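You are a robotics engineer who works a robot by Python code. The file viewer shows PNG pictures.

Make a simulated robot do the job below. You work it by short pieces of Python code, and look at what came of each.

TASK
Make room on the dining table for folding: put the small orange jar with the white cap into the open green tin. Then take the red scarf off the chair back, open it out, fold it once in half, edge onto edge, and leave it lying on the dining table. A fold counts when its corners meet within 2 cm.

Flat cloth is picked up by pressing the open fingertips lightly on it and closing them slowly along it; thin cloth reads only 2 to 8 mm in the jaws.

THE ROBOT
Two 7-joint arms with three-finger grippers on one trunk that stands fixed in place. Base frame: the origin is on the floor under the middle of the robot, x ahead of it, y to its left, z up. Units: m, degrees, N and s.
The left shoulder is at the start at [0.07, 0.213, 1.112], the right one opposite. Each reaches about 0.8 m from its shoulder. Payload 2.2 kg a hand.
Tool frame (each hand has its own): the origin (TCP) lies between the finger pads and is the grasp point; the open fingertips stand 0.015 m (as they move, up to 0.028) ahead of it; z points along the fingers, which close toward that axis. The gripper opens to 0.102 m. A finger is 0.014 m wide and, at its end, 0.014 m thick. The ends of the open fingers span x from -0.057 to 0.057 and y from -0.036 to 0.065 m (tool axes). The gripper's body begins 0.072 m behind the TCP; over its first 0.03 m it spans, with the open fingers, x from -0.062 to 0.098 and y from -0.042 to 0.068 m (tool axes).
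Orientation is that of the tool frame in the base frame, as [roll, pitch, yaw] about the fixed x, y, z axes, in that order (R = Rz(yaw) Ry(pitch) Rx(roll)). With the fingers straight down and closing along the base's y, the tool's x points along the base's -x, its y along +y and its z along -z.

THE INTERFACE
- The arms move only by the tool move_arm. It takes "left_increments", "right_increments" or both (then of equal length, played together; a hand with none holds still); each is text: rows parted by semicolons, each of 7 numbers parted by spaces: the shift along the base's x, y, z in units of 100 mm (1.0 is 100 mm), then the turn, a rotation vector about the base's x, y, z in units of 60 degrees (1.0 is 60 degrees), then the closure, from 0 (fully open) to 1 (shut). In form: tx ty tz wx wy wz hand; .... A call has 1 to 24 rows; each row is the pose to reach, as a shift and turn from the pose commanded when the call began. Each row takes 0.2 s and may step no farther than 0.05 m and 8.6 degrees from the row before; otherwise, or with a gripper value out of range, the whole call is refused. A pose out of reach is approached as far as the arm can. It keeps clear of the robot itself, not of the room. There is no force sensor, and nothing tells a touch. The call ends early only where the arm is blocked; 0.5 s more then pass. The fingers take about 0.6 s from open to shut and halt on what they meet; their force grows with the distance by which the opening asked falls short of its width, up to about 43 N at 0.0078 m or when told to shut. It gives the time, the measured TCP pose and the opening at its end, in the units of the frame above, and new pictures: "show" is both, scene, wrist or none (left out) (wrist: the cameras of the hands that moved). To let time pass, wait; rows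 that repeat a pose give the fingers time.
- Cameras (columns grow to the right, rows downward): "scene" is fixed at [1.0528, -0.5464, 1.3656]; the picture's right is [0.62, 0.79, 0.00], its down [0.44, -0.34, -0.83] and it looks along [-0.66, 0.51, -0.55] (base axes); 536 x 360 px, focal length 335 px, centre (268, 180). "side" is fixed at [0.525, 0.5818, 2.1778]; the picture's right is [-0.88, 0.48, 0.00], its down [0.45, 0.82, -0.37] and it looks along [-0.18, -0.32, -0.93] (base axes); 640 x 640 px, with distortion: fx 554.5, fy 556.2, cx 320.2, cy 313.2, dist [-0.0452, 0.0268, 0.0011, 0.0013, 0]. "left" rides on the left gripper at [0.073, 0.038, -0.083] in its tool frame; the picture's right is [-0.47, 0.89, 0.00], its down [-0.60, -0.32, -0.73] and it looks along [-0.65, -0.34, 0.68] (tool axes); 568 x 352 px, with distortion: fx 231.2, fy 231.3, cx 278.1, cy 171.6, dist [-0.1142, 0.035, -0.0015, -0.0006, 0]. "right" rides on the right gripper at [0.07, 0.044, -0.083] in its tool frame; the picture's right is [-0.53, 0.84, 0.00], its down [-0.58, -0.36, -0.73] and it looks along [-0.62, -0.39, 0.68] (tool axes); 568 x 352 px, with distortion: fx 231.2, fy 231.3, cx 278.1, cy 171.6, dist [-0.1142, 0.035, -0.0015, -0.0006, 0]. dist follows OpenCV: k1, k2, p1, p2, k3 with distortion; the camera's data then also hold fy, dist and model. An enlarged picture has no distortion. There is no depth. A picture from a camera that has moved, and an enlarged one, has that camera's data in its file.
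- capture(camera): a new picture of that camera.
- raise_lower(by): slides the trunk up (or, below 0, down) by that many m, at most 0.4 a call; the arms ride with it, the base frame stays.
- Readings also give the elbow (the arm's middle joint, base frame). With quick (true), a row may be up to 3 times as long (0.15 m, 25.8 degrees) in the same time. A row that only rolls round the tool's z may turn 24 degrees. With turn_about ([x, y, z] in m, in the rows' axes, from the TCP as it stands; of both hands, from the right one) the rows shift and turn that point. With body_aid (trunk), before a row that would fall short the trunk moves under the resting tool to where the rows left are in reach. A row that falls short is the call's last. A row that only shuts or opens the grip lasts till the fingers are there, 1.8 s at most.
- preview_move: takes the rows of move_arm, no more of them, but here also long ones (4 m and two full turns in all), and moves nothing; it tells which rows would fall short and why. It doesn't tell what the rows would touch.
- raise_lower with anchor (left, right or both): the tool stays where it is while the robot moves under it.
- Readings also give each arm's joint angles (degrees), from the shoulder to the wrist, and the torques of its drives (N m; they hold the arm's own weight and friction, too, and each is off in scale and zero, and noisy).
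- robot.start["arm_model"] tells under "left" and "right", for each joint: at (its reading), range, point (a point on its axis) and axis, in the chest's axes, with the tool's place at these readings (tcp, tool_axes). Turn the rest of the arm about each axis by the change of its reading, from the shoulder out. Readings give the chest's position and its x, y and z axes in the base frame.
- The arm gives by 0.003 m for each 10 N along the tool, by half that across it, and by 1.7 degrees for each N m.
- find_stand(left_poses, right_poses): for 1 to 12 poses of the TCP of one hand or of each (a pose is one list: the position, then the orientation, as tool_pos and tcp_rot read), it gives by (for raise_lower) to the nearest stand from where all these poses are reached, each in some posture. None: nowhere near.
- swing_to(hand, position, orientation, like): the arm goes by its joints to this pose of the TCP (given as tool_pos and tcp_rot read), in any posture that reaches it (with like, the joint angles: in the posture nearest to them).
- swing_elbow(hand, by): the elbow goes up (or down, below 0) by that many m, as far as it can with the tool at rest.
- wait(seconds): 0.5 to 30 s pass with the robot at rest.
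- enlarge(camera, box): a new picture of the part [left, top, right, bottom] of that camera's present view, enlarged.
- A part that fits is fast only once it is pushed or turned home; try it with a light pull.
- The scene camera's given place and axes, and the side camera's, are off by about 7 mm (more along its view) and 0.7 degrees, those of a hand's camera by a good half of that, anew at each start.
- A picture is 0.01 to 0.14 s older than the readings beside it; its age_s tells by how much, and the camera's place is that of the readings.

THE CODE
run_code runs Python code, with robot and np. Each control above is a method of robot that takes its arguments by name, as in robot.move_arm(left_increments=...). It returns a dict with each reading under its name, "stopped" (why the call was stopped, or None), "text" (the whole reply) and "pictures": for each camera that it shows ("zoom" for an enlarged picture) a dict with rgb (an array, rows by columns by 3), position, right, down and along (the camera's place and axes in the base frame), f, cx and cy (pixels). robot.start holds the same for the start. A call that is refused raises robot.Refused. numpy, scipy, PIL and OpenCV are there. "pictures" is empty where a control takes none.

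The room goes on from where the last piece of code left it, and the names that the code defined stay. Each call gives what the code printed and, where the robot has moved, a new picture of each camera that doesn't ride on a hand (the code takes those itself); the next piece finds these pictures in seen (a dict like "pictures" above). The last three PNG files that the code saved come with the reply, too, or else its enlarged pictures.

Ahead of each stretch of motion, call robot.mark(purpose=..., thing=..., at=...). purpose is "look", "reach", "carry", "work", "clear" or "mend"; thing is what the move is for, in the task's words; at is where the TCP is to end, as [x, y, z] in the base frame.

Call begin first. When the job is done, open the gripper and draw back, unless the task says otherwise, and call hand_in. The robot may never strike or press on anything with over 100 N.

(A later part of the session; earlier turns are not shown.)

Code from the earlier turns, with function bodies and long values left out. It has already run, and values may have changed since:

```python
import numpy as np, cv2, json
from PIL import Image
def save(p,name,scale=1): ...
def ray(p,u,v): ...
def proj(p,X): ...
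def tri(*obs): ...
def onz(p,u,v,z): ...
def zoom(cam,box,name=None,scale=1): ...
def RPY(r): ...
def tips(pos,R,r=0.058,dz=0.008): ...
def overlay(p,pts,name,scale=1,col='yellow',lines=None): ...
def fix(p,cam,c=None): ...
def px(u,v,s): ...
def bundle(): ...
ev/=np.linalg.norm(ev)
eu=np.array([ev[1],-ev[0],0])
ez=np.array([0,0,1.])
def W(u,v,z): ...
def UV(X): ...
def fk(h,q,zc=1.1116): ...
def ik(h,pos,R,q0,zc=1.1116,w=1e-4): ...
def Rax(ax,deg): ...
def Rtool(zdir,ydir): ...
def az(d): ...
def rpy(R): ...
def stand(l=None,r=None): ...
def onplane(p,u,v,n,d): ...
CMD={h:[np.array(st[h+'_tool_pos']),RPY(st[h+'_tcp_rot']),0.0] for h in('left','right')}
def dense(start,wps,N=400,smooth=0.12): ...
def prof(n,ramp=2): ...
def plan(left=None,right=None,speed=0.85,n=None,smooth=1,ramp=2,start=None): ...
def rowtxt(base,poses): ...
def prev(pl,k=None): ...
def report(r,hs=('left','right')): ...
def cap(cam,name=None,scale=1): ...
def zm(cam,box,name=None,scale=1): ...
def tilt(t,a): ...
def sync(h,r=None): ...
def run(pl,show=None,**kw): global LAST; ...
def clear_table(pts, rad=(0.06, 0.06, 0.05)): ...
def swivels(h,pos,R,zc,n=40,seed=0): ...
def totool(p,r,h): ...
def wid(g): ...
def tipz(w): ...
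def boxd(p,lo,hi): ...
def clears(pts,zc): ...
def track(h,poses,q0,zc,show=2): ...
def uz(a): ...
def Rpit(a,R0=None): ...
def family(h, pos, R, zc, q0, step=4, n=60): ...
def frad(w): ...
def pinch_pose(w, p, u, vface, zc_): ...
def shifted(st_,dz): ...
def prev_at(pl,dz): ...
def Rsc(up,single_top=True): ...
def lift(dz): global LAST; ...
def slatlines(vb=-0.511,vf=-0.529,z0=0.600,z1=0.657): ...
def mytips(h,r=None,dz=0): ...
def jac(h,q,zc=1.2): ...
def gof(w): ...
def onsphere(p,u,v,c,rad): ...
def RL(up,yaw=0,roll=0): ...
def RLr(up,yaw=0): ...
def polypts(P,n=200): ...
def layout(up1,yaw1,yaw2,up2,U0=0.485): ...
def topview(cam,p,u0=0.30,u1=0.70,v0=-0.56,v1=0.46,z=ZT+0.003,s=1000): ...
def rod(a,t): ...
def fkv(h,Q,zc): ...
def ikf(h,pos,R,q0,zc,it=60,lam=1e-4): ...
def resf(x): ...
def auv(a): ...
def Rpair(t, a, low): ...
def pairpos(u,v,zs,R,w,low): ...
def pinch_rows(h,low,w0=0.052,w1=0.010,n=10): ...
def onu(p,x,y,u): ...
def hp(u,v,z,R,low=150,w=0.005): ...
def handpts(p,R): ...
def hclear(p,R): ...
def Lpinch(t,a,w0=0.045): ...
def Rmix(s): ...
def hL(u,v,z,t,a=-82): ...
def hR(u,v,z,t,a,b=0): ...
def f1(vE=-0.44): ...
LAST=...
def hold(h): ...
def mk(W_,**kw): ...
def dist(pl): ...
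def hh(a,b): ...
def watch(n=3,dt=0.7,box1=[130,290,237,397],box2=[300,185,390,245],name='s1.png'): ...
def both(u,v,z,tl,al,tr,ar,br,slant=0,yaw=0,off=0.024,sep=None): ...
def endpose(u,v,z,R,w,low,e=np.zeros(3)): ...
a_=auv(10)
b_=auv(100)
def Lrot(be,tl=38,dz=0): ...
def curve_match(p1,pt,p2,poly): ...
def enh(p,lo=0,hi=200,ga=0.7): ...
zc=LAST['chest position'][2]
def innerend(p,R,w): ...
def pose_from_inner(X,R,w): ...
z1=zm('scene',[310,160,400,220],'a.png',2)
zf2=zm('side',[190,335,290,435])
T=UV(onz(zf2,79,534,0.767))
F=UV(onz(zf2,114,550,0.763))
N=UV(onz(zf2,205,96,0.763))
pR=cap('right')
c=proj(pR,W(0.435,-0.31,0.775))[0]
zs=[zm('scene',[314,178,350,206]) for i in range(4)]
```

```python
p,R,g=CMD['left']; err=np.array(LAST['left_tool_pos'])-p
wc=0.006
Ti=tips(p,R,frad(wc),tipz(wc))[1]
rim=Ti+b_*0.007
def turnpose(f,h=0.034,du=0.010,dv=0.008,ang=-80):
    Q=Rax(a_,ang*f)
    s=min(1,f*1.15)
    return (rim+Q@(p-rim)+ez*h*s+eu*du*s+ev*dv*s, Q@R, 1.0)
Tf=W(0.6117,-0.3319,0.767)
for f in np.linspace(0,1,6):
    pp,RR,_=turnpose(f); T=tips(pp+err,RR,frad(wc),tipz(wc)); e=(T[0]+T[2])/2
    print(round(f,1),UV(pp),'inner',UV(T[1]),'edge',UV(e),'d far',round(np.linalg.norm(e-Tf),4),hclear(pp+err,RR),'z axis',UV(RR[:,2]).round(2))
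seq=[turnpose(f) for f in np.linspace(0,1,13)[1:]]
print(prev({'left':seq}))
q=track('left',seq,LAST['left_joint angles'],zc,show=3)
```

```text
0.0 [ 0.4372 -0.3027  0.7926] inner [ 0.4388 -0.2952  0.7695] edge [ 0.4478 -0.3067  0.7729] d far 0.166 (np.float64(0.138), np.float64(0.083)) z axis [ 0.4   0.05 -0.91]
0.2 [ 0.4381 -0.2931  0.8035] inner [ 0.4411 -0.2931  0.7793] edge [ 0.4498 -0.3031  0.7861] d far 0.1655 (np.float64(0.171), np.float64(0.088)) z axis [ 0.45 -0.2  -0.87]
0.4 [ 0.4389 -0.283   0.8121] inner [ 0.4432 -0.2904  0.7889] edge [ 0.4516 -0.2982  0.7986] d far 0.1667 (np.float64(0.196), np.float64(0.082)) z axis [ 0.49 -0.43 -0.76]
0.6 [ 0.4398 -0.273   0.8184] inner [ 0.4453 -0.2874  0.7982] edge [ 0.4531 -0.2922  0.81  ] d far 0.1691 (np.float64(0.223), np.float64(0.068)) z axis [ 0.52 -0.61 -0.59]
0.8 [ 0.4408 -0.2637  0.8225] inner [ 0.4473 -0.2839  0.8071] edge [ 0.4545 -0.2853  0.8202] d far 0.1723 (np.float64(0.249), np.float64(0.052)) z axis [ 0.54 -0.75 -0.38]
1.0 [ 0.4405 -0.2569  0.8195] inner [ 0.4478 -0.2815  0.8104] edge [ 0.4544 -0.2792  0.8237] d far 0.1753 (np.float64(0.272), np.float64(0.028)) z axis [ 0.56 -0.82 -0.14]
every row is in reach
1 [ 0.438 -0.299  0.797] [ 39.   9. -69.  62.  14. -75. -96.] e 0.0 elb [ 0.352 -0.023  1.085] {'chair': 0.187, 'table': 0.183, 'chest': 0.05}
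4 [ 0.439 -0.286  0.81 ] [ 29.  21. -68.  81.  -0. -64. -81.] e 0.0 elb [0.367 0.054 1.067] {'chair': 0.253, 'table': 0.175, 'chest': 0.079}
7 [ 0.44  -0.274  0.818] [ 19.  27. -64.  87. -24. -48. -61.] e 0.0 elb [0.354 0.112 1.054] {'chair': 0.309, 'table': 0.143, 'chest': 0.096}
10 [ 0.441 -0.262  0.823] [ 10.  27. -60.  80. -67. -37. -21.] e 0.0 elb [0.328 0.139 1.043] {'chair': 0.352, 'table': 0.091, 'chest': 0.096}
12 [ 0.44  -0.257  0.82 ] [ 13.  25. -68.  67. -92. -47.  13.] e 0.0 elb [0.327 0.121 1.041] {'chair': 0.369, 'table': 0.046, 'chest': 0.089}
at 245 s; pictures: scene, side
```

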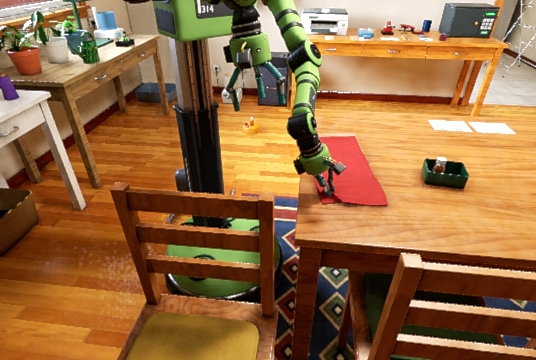

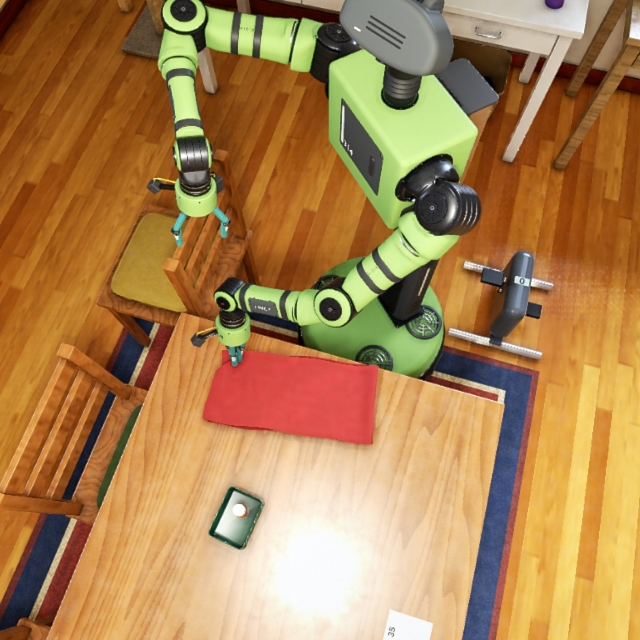

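```python
pT0,RT0=p.copy(),R.copy()
def turnpose(f,h=0.031,du=0.012,dv=0.007,ang=-79):
    Q=Rax(a_,ang*f); s=min(1,f*1.15)
    return (rim+Q@(pT0-rim)+ez*h*s+eu*du*s+ev*dv*s, Q@RT0, 1.0)
fs=[0.04,0.11,0.20,0.29,0.38,0.47,0.55,0.6]
pl={'left':[turnpose(f) for f in fs]}
t=prev(pl); print(t)
if 'every row' in t:
    robot.mark(purpose='mend',thing='red scarf (turn the near corner outward)',at=[float(x) for x in turnpose(1)[0]])
    r=run(pl)
    print(UV(mytips('left')))
    pL=cap('left','a.png',2)
    z1=zm('scene',[305,155,395,215],'b.png',2)
    z2=zm('side',[190,335,290,435],'c.png',1)
```

```text
every row is in reach
left uvz [ 0.4384 -0.2731  0.8178] err mm [-2.6 -1.4  1.4] deg 0.1 w 0.0055 q [19.1, 27.7, -65.1, 86.6, -25.7, -47.5, -58.8] elbow [0.3529 0.111  1.0555] tq [9.15, 1.14, 4.47, 4.07, -0.96, 0.47, 0.22]
t 246.9 chest [0.001, -0.0013, 1.3152] stopped None
[[ 0.4489 -0.2968  0.807 ]
 [ 0.447  -0.2859  0.7943]
 [ 0.4603 -0.2846  0.8046]]
at 247 s; pictures: scene, side, a.png, b.png, c.png
```

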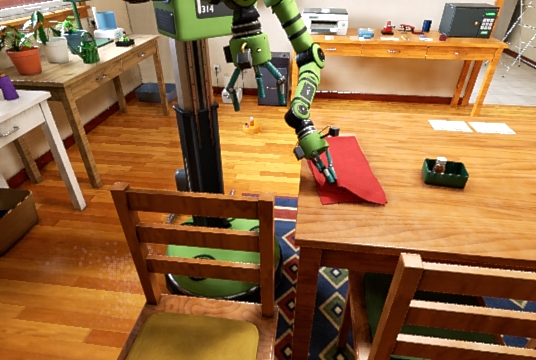

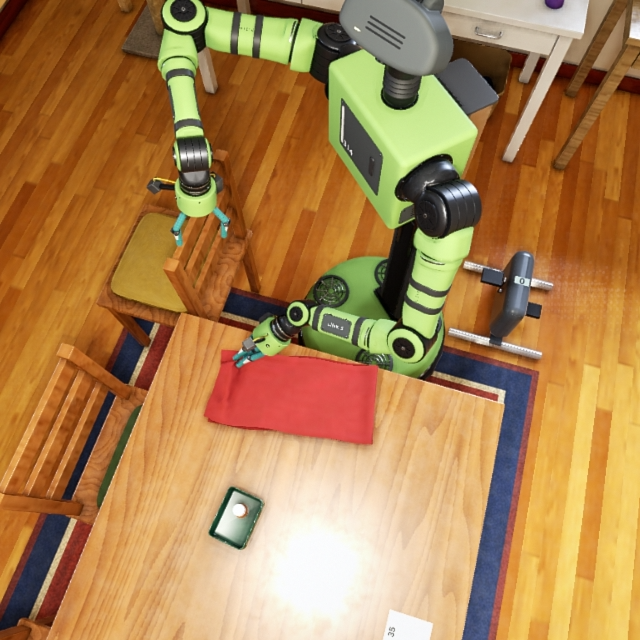

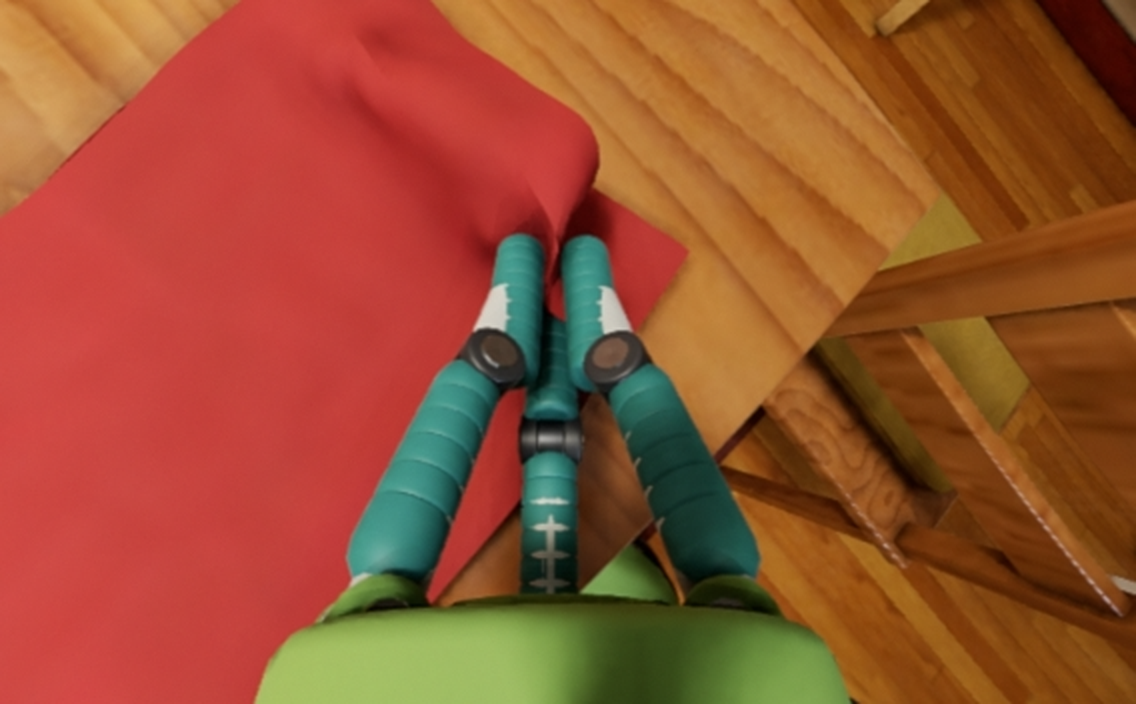

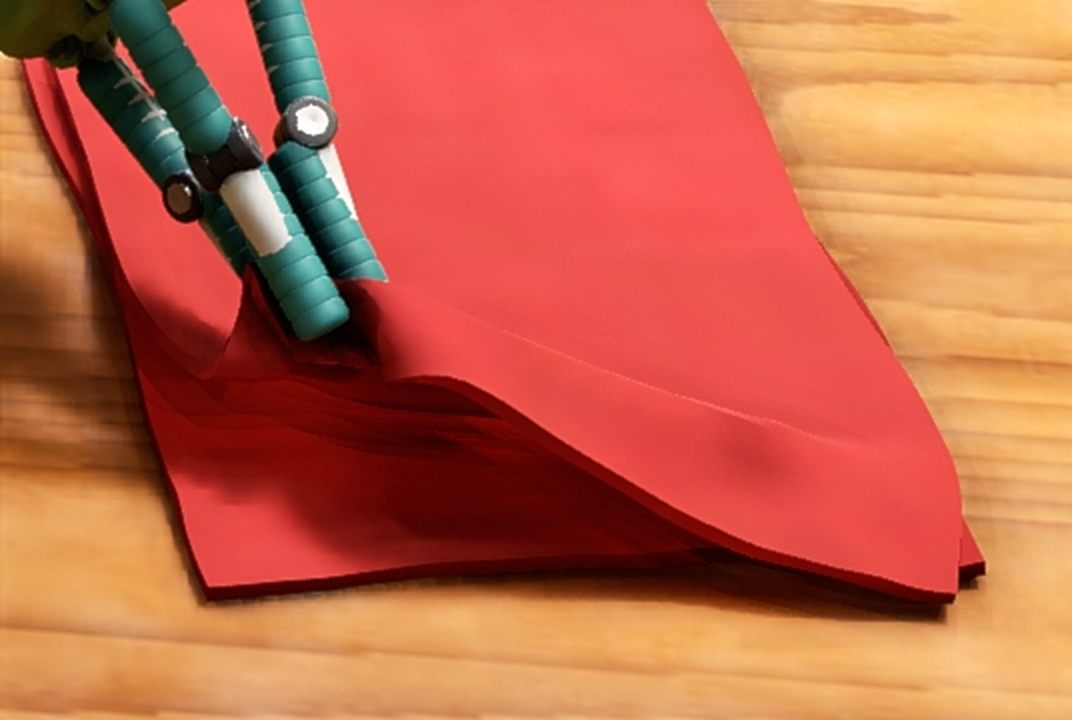

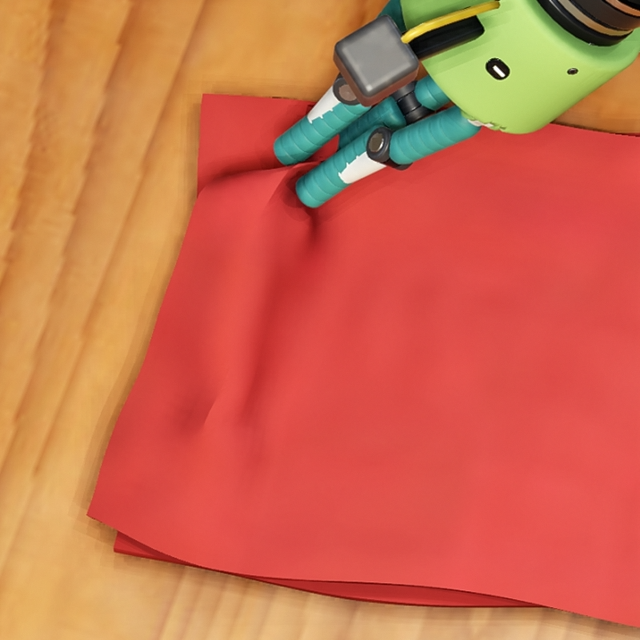

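```python
T=UV(onz(z2,88,515,0.767)); F=UV(onz(z2,114,551,0.763)); N=UV(onz(z2,202,94,0.763))
print('top far',T,'bottom far',F,'gap',np.linalg.norm((T-F)[:2]),'N',N)
print('scene: T',UV(onz(z1,*px(955,594,2),0.766)),'F',UV(onz(z1,*px(985,562,2),0.763)),'N',UV(onz(z1,*px(204,588,2),0.763)))
X,res=tri((z1,*px(775,422,2)),(z2,218,400)); print('tension line end',UV(X),res)
X,res=tri((z1,*px(440,378,2)),(z2,200,195)); print('kink',UV(X),res)
A=W(0.605,-0.30,0.767)
for back in (0,0.01,0.02):
    out=[]
    for f in (0,0.3,0.6,0.8,1.0):
        pp,RR,_=turnpose(f); Tt=tips(pp,RR,frad(wc),tipz(wc)-back); P1=(Tt[0]+Tt[2])/2
        out.append(round(np.linalg.norm(P1-A),4))
    print(back,out)
```

```text
top far [ 0.6037 -0.3312  0.767 ] bottom far [ 0.6137 -0.317   0.763 ] gap 0.01736778627229158 N [ 0.4237 -0.3504  0.763 ]
scene: T [ 0.6025 -0.3334  0.766 ] F [ 0.6131 -0.3153  0.763 ] N [ 0.4219 -0.3506  0.763 ]
tension line end [ 0.5547 -0.2942  0.7876] [0.0065, 0.0065]
kink [ 0.4752 -0.3228  0.8109] [0.0008, 0.0008]
0 [np.float64(0.1543), np.float64(0.152), np.float64(0.1524), np.float64(0.1537), np.float64(0.1554)]
0.01 [np.float64(0.1587), np.float64(0.158), np.float64(0.1594), np.float64(0.1609), np.float64(0.1624)]
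0.02 [np.float64(0.1637), np.float64(0.1644), np.float64(0.1667), np.float64(0.1684), np.float64(0.1696)]
at 247 s; pictures: none, as the robot has not moved
```

```python
p1,R1b,_=CMD['left']; err=np.array(LAST['left_tool_pos'])-p1
rim1=tips(p1,R1b,frad(wc),tipz(wc))[1]+Rax(a_,-79*0.6)@b_*0.007
K=W(0.4752,-0.3228,0.8109)-err; Tf=W(0.6037,-0.3312,0.765)-err
def turn2(f,h=0.005,du=0.014,dv=0.0,ang=-30,yaw=0):
    Q=Rax(ez,yaw*f)@Rax(a_,ang*f)
    return (rim1+Q@(p1-rim1)+ez*h*f+eu*du*f+ev*dv*f, Q@R1b, 1.0)
for kw in [dict(),dict(du=0.008,yaw=8),dict(h=0.002,du=0.012,ang=-28)]:
    print(kw)
    for f in (0,0.5,1):
        pp,RR,_=turn2(f,**kw); Kk=pp+RR@R1b.T@(K-p1)
        Tt=tips(pp+err,RR,frad(wc),tipz(wc)); To=tips(pp+err,RR,frad(0.045),tipz(0.045))
        print('  ',f,UV(pp),'K',UV(Kk+err),round(np.linalg.norm(Kk-Tf),4),'inner',UV(Tt[1]),'open inner',UV(To[1]),hclear(pp+err,RR)[1],UV(RR[:,2]).round(2))
```

```text
{}
   0 [ 0.4412 -0.274   0.8164] K [ 0.4752 -0.3228  0.8109] 0.1367 inner [ 0.4469 -0.2858  0.7941] open inner [ 0.4375 -0.2802  0.7782] 0.065 [ 0.52 -0.61 -0.6 ]
   0.5 [ 0.447  -0.2669  0.8155] K [ 0.4809 -0.3157  0.8246] 0.1373 inner [ 0.4537 -0.2844  0.7977] open inner [ 0.445  -0.283   0.7804] 0.045 [ 0.54 -0.74 -0.4 ]
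   1 [ 0.453  -0.261   0.8129] K [ 0.4862 -0.3059  0.836 ] 0.1396 inner [ 0.4604 -0.2827  0.8008] open inner [ 0.4525 -0.2858  0.7834] 0.023 [ 0.56 -0.81 -0.18]
{'du': 0.008, 'yaw': 8}
   0 [ 0.4412 -0.274   0.8164] K [ 0.4752 -0.3228  0.8109] 0.1367 inner [ 0.4469 -0.2858  0.7941] open inner [ 0.4375 -0.2802  0.7782] 0.065 [ 0.52 -0.61 -0.6 ]
   0.5 [ 0.443  -0.2676  0.8155] K [ 0.4803 -0.3136  0.8246] 0.1382 inner [ 0.4509 -0.2843  0.7977] open inner [ 0.4421 -0.2836  0.7804] 0.045 [ 0.59 -0.7  -0.4 ]
   1 [ 0.4441 -0.2626  0.8129] K [ 0.4834 -0.302   0.836 ] 0.1427 inner [ 0.4546 -0.2826  0.8008] open inner [ 0.4472 -0.2868  0.7834] 0.023 [ 0.66 -0.73 -0.18]
{'h': 0.002, 'du': 0.012, 'ang': -28}
   0 [ 0.4412 -0.274   0.8164] K [ 0.4752 -0.3228  0.8109] 0.1367 inner [ 0.4469 -0.2858  0.7941] open inner [ 0.4375 -0.2802  0.7782] 0.065 [ 0.52 -0.61 -0.6 ]
   0.5 [ 0.4461 -0.2674  0.8143] K [ 0.48   -0.3162  0.8224] 0.1371 inner [ 0.4527 -0.2845  0.7961] open inner [ 0.4439 -0.2828  0.7789] 0.045 [ 0.54 -0.73 -0.42]
   1 [ 0.4511 -0.2617  0.8107] K [ 0.4845 -0.3073  0.832 ] 0.1388 inner [ 0.4584 -0.2829  0.7977] open inner [ 0.4504 -0.2854  0.7803] 0.023 [ 0.56 -0.81 -0.21]
at 247 s; pictures: none, as the robot has not moved
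```

```python
kw=dict(h=0.004,du=0.016,dv=0.002,ang=-29)
def t2(f):
    pp,RR,g=turn2(f,**kw)
    return (pp+eu*kw['du']*(min(1,f*1.4)-f),RR,g)
pl={'left':[t2(f) for f in (0.08,0.24,0.42,0.6,0.78,0.92,1.0)]}
t=prev(pl); print(t)
if 'every row' in t:
    r=run(pl)
    print(UV(mytips('left')))
    pL=cap('left','a.png',2)
    z1=zm('scene',[305,155,395,215],'b.png',2)
    z2=zm('side',[190,335,290,435],'c.png',1)
```

```text
every row is in reach
left uvz [ 0.4548 -0.2598  0.8135] err mm [ 0.1 -0.4  1.2] deg 0.2 w 0.0055 q [11.8, 23.9, -61.5, 65.8, -93.4, -40.1, 10.4] elbow [0.3192 0.1242 1.0436] tq [8.55, 0.46, 2.76, 3.49, -0.8, -1.04, 0.16]
t 248.6 chest [0.0004, -0.0002, 1.3166] stopped None
[[ 0.4658 -0.2854  0.8163]
 [ 0.4651 -0.282   0.7998]
 [ 0.4776 -0.2756  0.8093]]
at 249 s; pictures: scene, side, a.png, b.png, c.png
```

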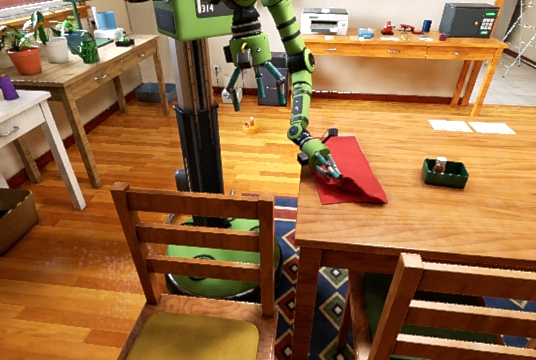

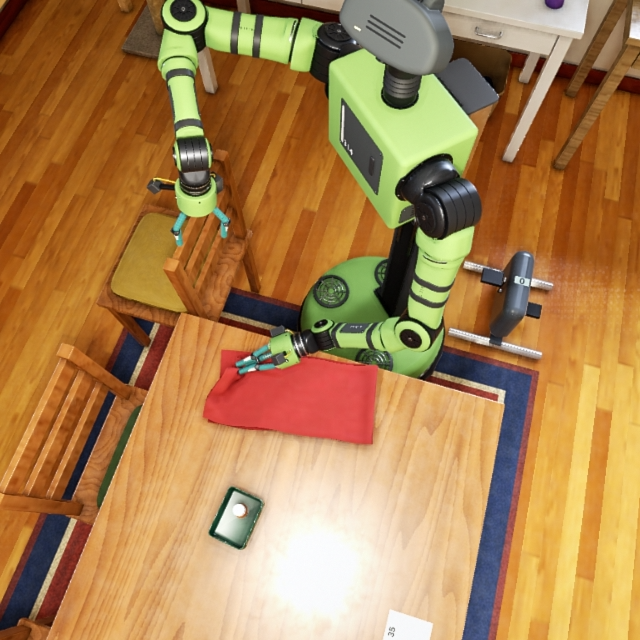

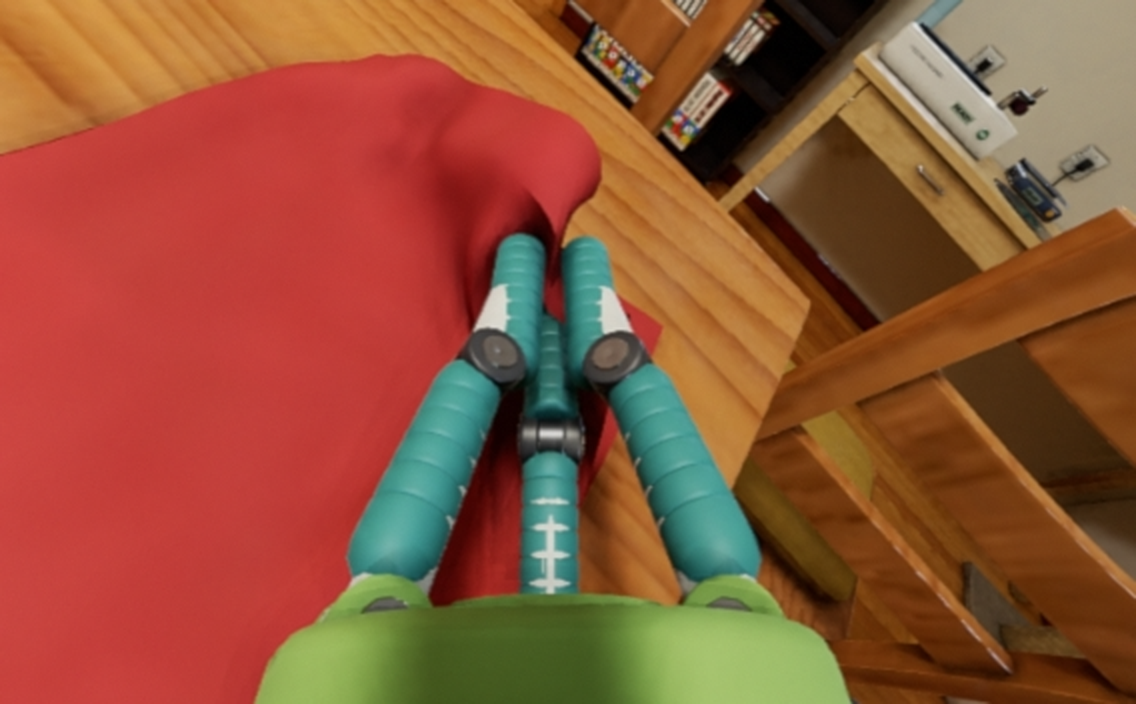

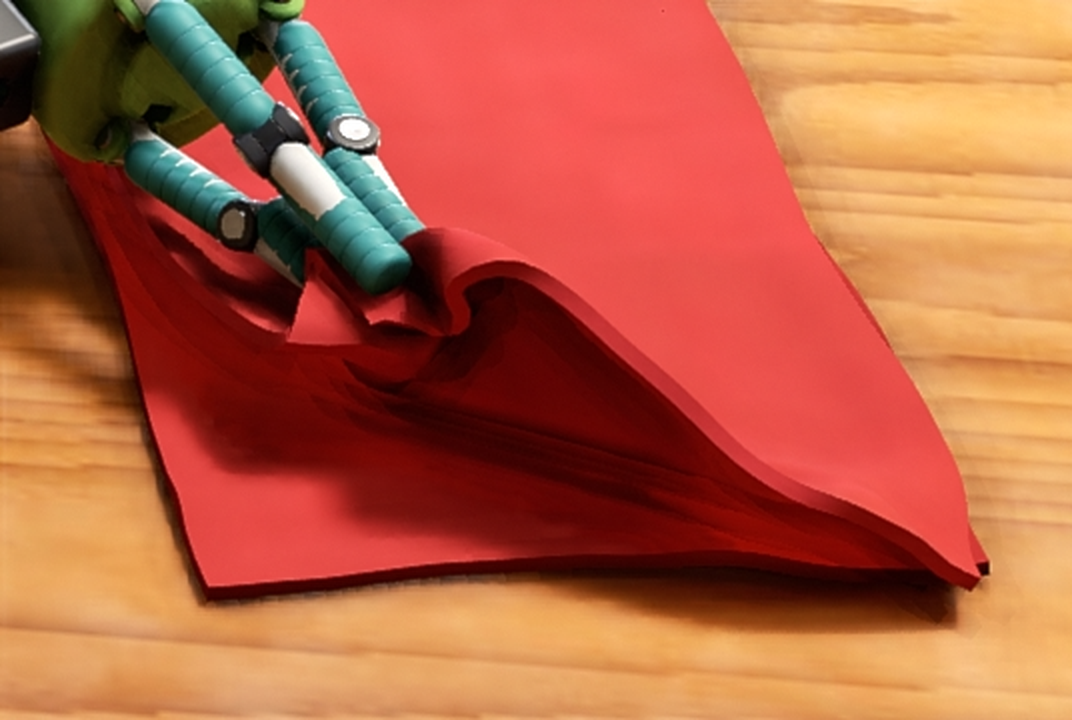

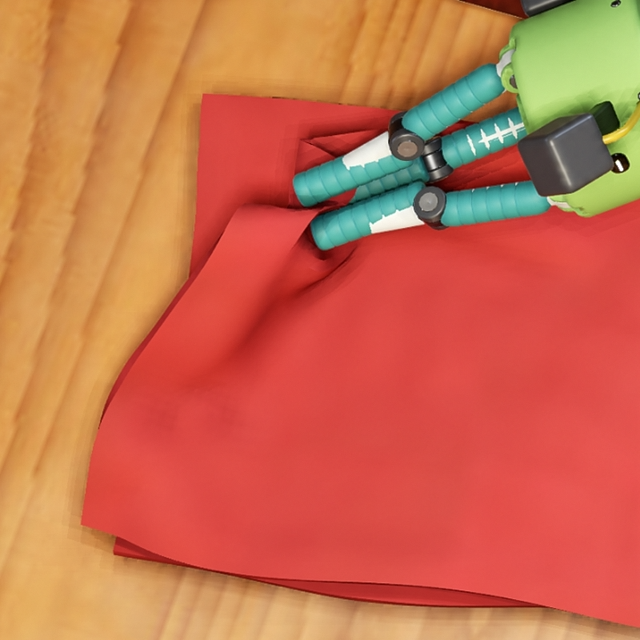

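```python
p,R,g=CMD['left']
offs=[(0,0,0.001),(0,0,0.006),(-0.003,-0.003,0.018),(-0.006,-0.007,0.036),(-0.008,-0.010,0.058),(-0.008,-0.010,0.078),(-0.008,-0.010,0.088)]
pl={'left':[(p+W(*o),R,0.55) for o in offs]}
t=prev(pl); print(t)
if 'every row' in t:
    robot.mark(purpose='clear',thing='red scarf',at=[float(x) for x in pl['left'][-1][0]])
    r=run(pl)
    pL=cap('left','a.png',2)
    z1=zm('scene',[305,155,395,215],'b.png',2)
    z2=zm('side',[190,335,290,435],'c.png',1)
```

```text
every row is in reach
left uvz [ 0.4448 -0.2686  0.9009] err mm [-2.1 -1.   0.6] deg 0.0 w 0.0433 q [6.6, 30.5, -53.1, 92.7, -69.9, -37.0, -21.2] elbow [0.3285 0.1629 1.0517] tq [7.41, 2.15, 3.9, 4.82, -1.0, -0.28, 0.12]
t 250.7 chest [0.0003, -0.0002, 1.3166] stopped None
at 251 s; pictures: scene, side, a.png, b.png, c.png
```

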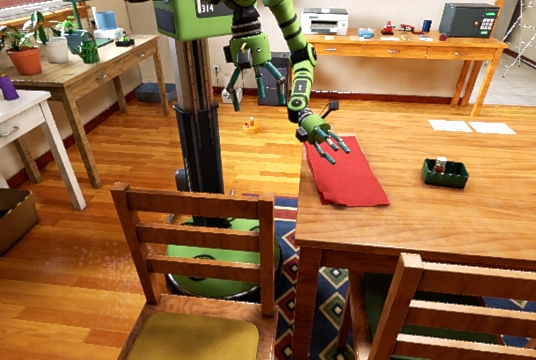

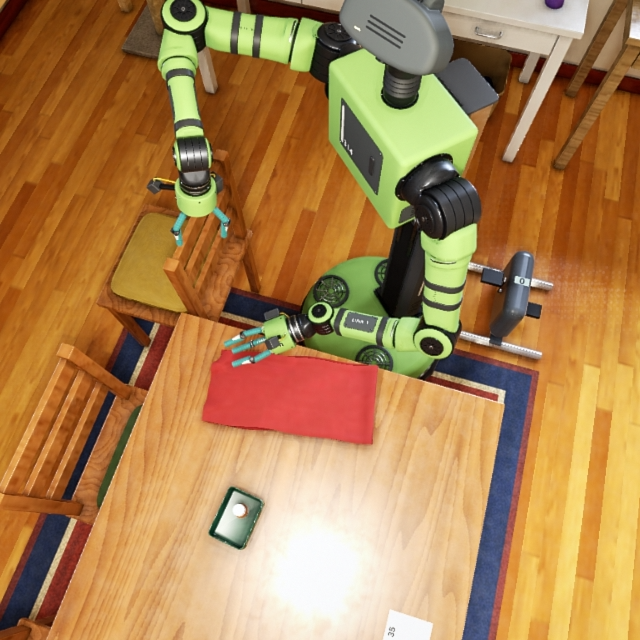

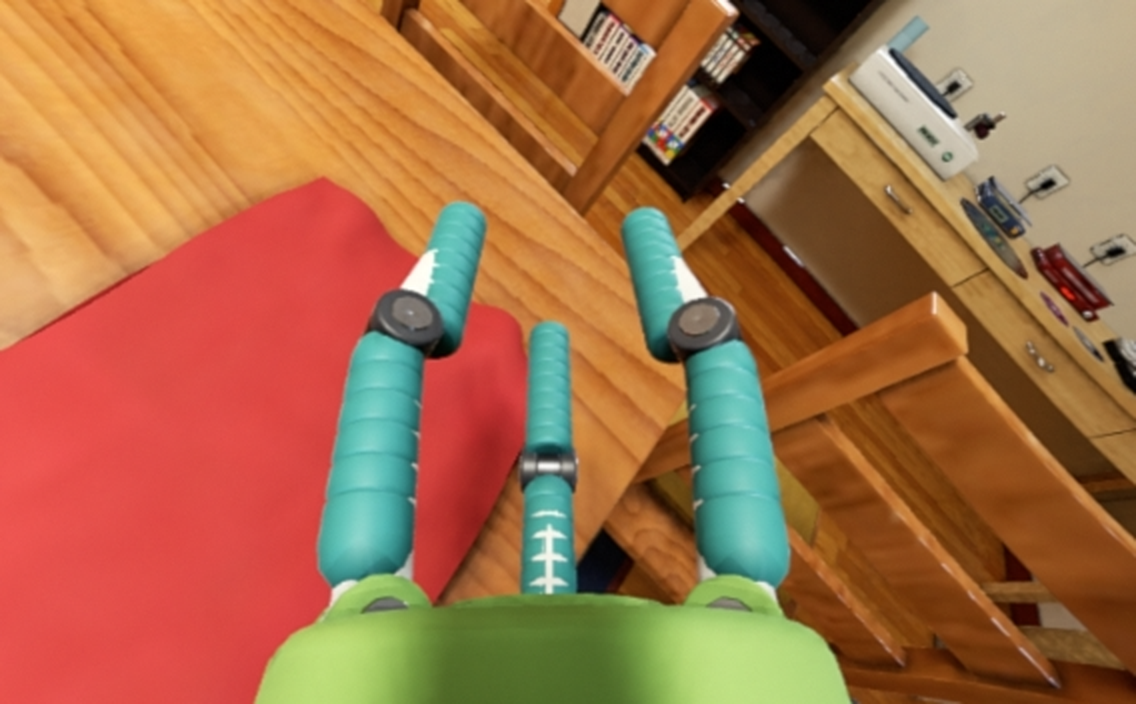

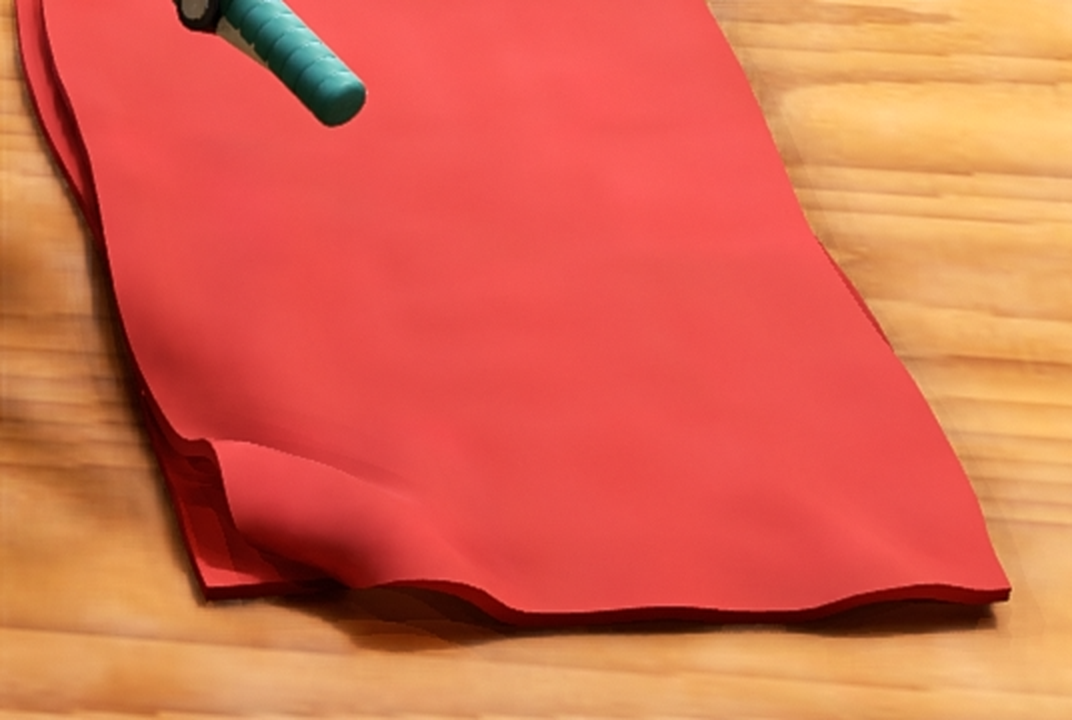

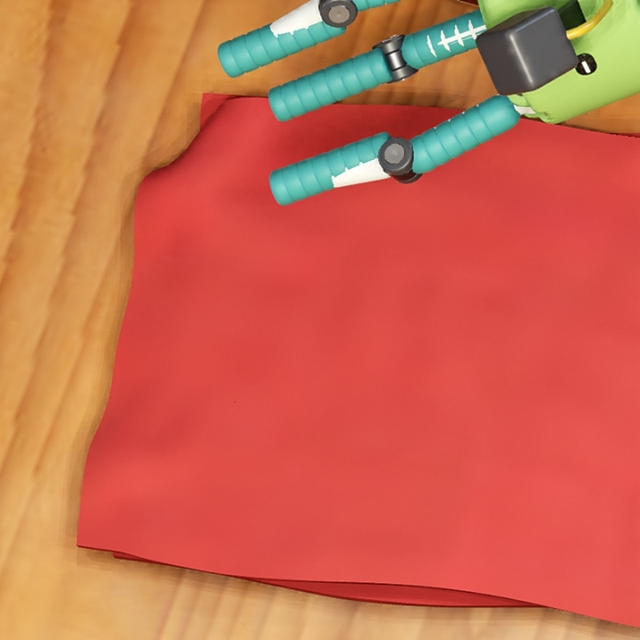

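```python
zs=[zm('scene',[314,184,350,211]) for i in range(6)]
Image.fromarray(enh(zs,0,230,0.6)).resize((1072,720),Image.LANCZOS).save('a.png')
zsd=zm('side',[200,340,240,380],'b.png',1)
pR=cap('right')
c=proj(pR,W(0.44,-0.345,0.77))[0]; print(c)
zr=[zm('right',[c[0]-30,c[1]-19,c[0]+30,c[1]+19]) for i in range(4)]
save(zr[0],'c.png',2)
```

```text
[207.20809348  66.58596703]
at 251 s; pictures: a.png, b.png, c.png
```

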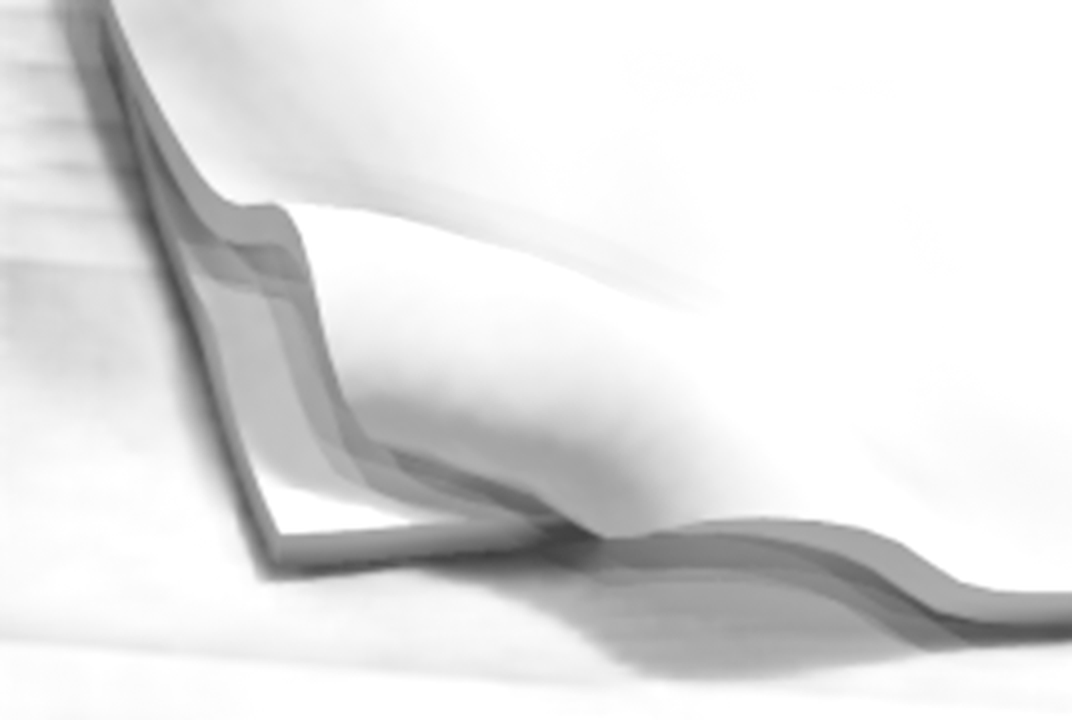

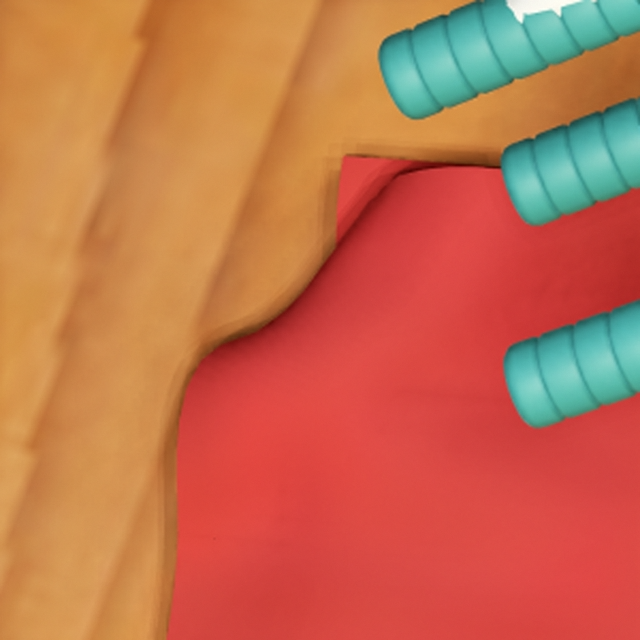

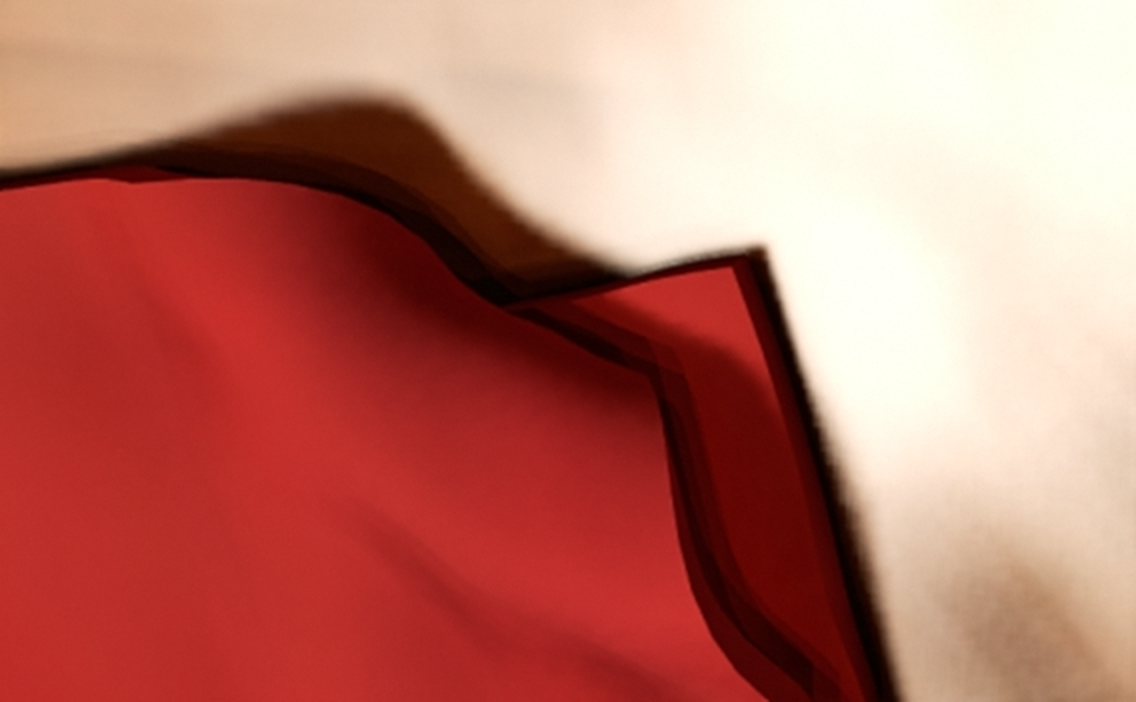

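```python
S=zs[0]; Rr=zr[0]
def t3(name,*obs):
    X,res=tri(*obs); print(name,UV(X),res); return UV(X)
Nn=t3('N',(S,*px(280,535,2)),(zsd,344,155),(Rr,*px(733,266,2)))
print('N scene/side',UV(tri((S,*px(280,535,2)),(zsd,344,155))[0]))
A1=t3('long edge goes under',(S,*px(358,440,2)),(zsd,402,172))
A1r=t3('long edge goes under R',(S,*px(358,440,2)),(Rr,*px(648,375,2)))
B1=t3('short edge goes under',(S,*px(605,537,2)),(zsd,270,320))
B2=t3('arch top short',(S,*px(780,516,2)),(zsd,190,372))
T=UV(onz(z2,77,546,0.767)); F=UV(onz(z2,114,552,0.763)); print(T,F,np.linalg.norm((T-F)[:2]))
for xy in [(80,500),(90,450),(108,405),(115,350),(128,290),(134,240),(136,195)]: print(UV(onz(z2,*xy,0.766)))
print('scene edge')
for xy in [(1010,589),(930,585),(800,608),(660,607),(525,611),(470,585),(420,579),(360,587)]: print(UV(onz(z1,*px(*xy,2),0.764)))
```

```text
N [ 0.4231 -0.3518  0.7633] [0.0009, 0.0016, 0.0022]
N scene/side [ 0.4228 -0.3502  0.763 ]
long edge goes under [ 0.4276 -0.3384  0.769 ] [0.0032, 0.0032]
long edge goes under R [ 0.4307 -0.3447  0.7729] [0.0004, 0.0004]
short edge goes under [ 0.4564 -0.351   0.7672] [0.0009, 0.0009]
arch top short [ 0.4724 -0.3581  0.7776] [0.002, 0.002]
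[ 0.6165 -0.3309  0.767 ] [ 0.614  -0.3169  0.763 ] 0.014221462653327913
[ 0.5987 -0.3367  0.766 ]
[ 0.5787 -0.3401  0.766 ]
[ 0.5594 -0.3398  0.766 ]
[ 0.5373 -0.3453  0.766 ]
[ 0.5123 -0.3491  0.766 ]
[ 0.4917 -0.3544  0.766 ]
[ 0.4735 -0.3605  0.766 ]
scene edge
[ 0.617 -0.327  0.764]
[ 0.5978 -0.3279  0.764 ]
[ 0.5652 -0.3412  0.764 ]
[ 0.5314 -0.3452  0.764 ]
[ 0.4989 -0.351   0.764 ]
[ 0.4863 -0.3423  0.764 ]
[ 0.4743 -0.3415  0.764 ]
[ 0.4595 -0.3466  0.764 ]
at 251 s; pictures: none, as the robot has not moved
```

```python
c=proj(pR,W(0.43,-0.315,0.77))[0]; print(c)
zr2=[zm('right',[c[0]-42,c[1]-26,c[0]+42,c[1]+26]) for i in range(6)]
Image.fromarray(enh(zr2,0,220,0.6)).resize((1136,704),Image.LANCZOS).save('a.png')
zs2=[zm('scene',[305,175,350,209]) for i in range(6)]
Image.fromarray(enh(zs2,0,255,0.9)).resize((1072,720),Image.LANCZOS).save('b.png')
print(zr2[0]['rgb'].shape, zs2[0]['rgb'].shape)
c=proj(pL,W(0.43,-0.32,0.77))[0]; print(c)
zl=zm('left',[c[0]-60,c[1]-40,c[0]+60,c[1]+40],'c.png',2)
```

```text
[213.86485666  82.53328218]
(351, 568, 3) (360, 536, 3)
[258.80244989 210.62285836]
at 251 s; pictures: a.png, b.png, c.png
```

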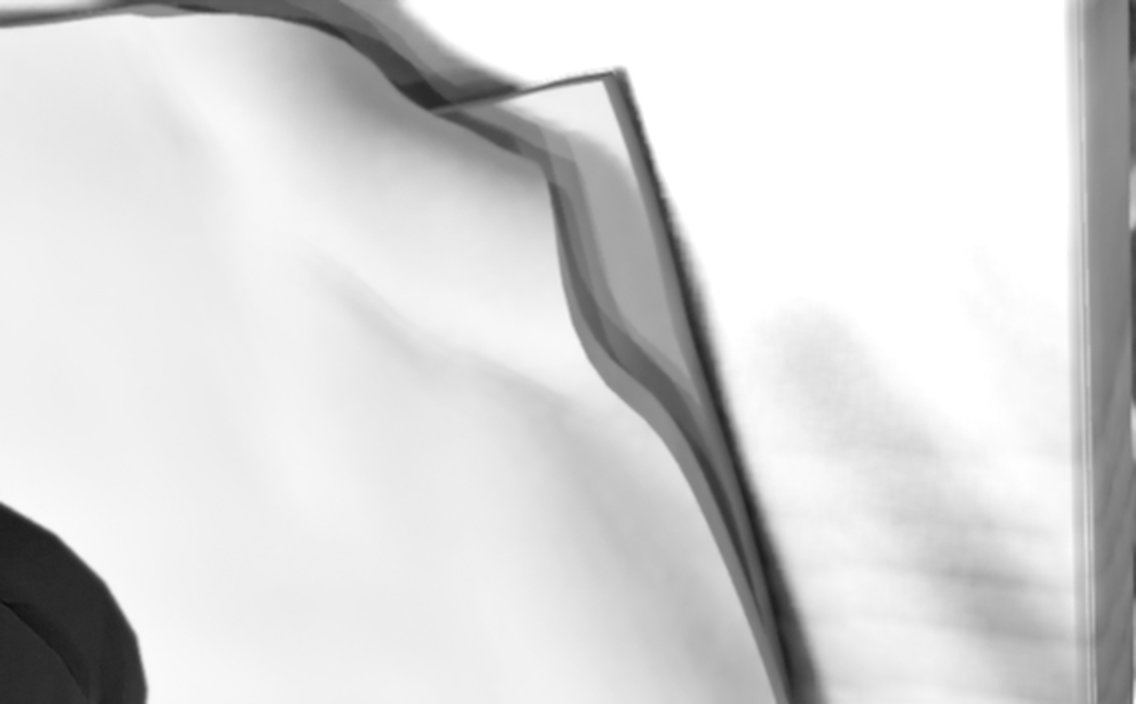

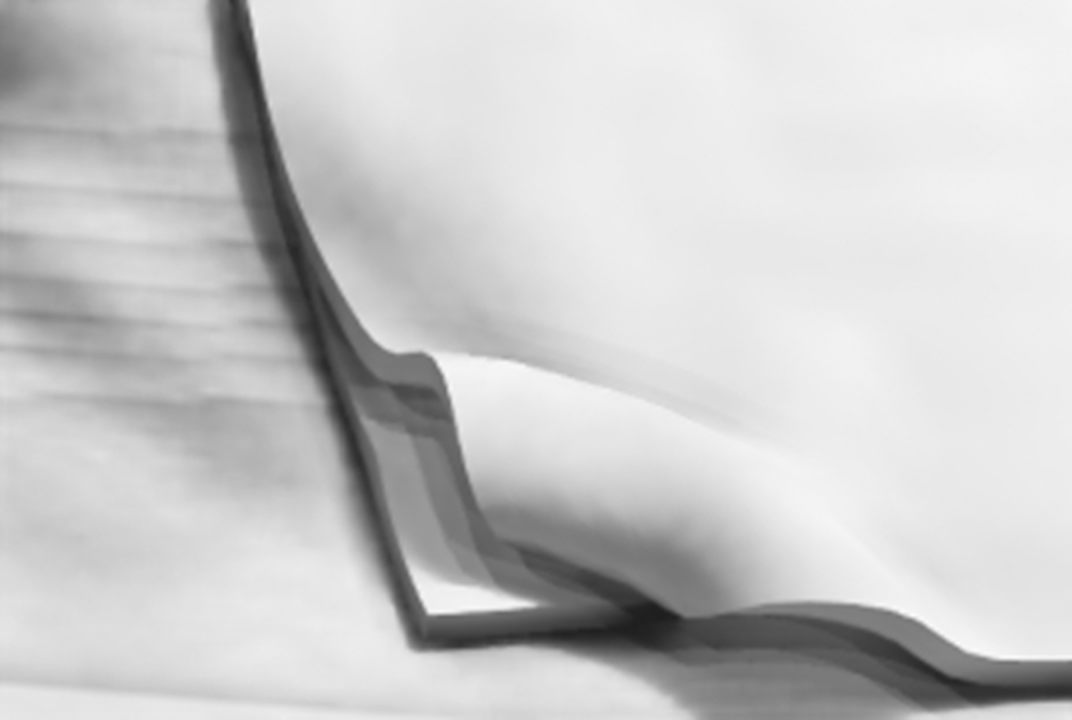

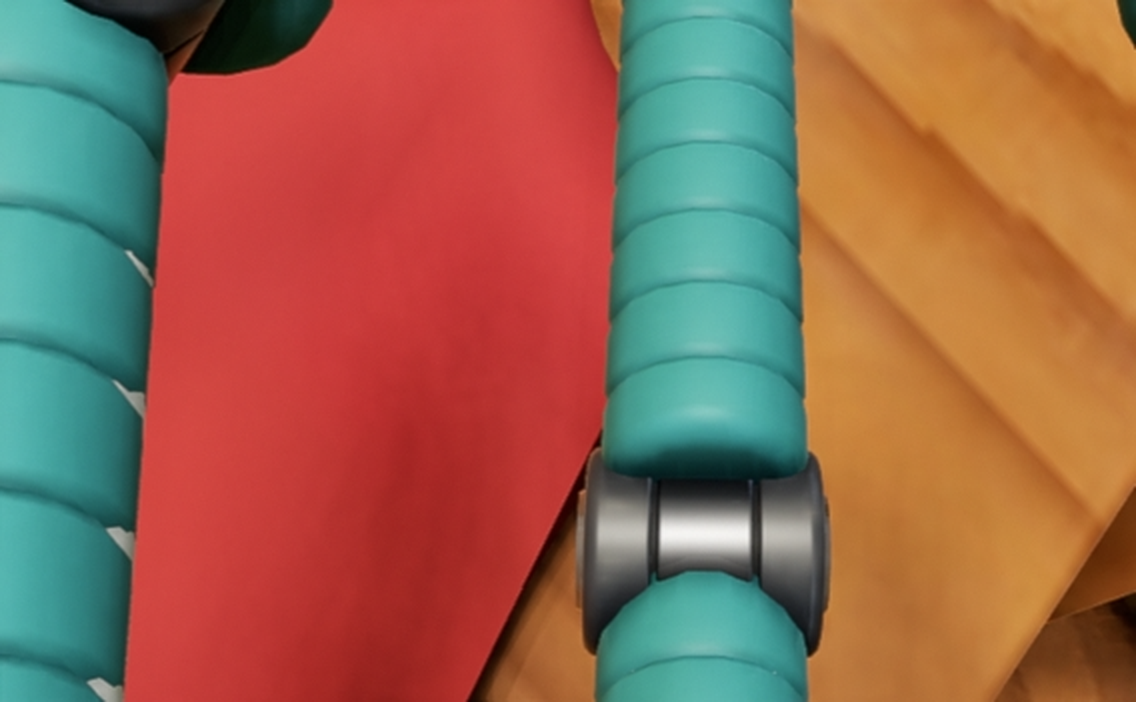

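```python
S2=zs2[0]; R2_=zr2[0]
print('N',UV(tri((S2,*px(424,615,2)),(R2_,*px(603,79,2)))[0]))
polyS=[(492,535),(478,515),(466,485),(456,440),(448,395),(441,365),(430,351),(412,350),(395,352),(378,342),(360,318),(335,280),(310,235),(290,185),(272,125),(260,60)]
for pt in [(546,170),(550,215),(557,270),(568,315),(585,355),(610,388),(640,412),(670,450),(700,510),(730,580)]:
    print(pt,curve_match(R2_,pt,S2,polyS))
print('bottom long edge')
for pt in [(603,79),(635,170),(660,260),(690,370)]: print(UV(onz(R2_,*px(*pt,2),0.763)))
print('short edge arch')
polyS=[(690,617),(740,610),(790,602),(840,601),(890,611),(920,627),(950,648),(990,659),(1060,660)]
for pt in [(430,112),(395,85),(360,48),(320,27),(260,15),(190,15),(130,14)]:
    print(pt,curve_match(R2_,pt,S2,polyS))
```

```text
N [ 0.4219 -0.3554  0.7671]
(546, 170) (array([ 0.4293, -0.344 ,  0.7747]), 0.0, array([485., 524.]))
(550, 215) (array([ 0.425 , -0.3412,  0.7844]), 0.0, array([459., 453.]))
(557, 270) (array([ 0.4236, -0.3345,  0.7875]), 0.0, array([450., 405.]))
(568, 315) (array([ 0.4229, -0.3281,  0.7872]), 0.0, array([444., 379.]))
(585, 355) (array([ 0.4232, -0.3206,  0.7826]), 0.0, array([443., 375.]))
(610, 388) (array([ 0.4252, -0.3112,  0.7713]), 0.0, array([449., 402.]))
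(640, 412) (array([ 0.4283, -0.3008,  0.7544]), 0.0, array([460., 456.]))
(670, 450) (array([ 0.4357, -0.2832,  0.7276]), 0.0, array([492., 535.]))
(700, 510) (array([ 0.4353, -0.269 ,  0.7189]), 0.0001, array([484., 523.]))
(730, 580) (array([ 0.4374, -0.2489,  0.7035]), 0.0, array([486., 526.]))
bottom long edge
[ 0.4239 -0.354   0.763 ]
[ 0.4206 -0.3417  0.763 ]
[ 0.4182 -0.3287  0.763 ]
[ 0.4152 -0.3123  0.763 ]
short edge arch
(430, 112) (array([ 0.4568, -0.3441,  0.7597]), 0.0026, array([690., 617.]))
(395, 85) (array([ 0.4572, -0.3499,  0.7652]), 0.001, array([690., 617.]))
(360, 48) (array([ 0.4574, -0.3569,  0.7714]), 0.0, array([692., 617.]))
(320, 27) (array([ 0.4609, -0.3604,  0.7752]), 0.0, array([722., 612.]))
(260, 15) (array([ 0.4679, -0.3621,  0.7788]), 0.0001, array([778., 604.]))
(190, 15) (array([ 0.4792, -0.3609,  0.7786]), 0.0, array([863., 606.]))
(130, 14) (array([ 0.4944, -0.3572,  0.7692]), 0.0, array([967., 653.]))
at 251 s; pictures: none, as the robot has not moved
```

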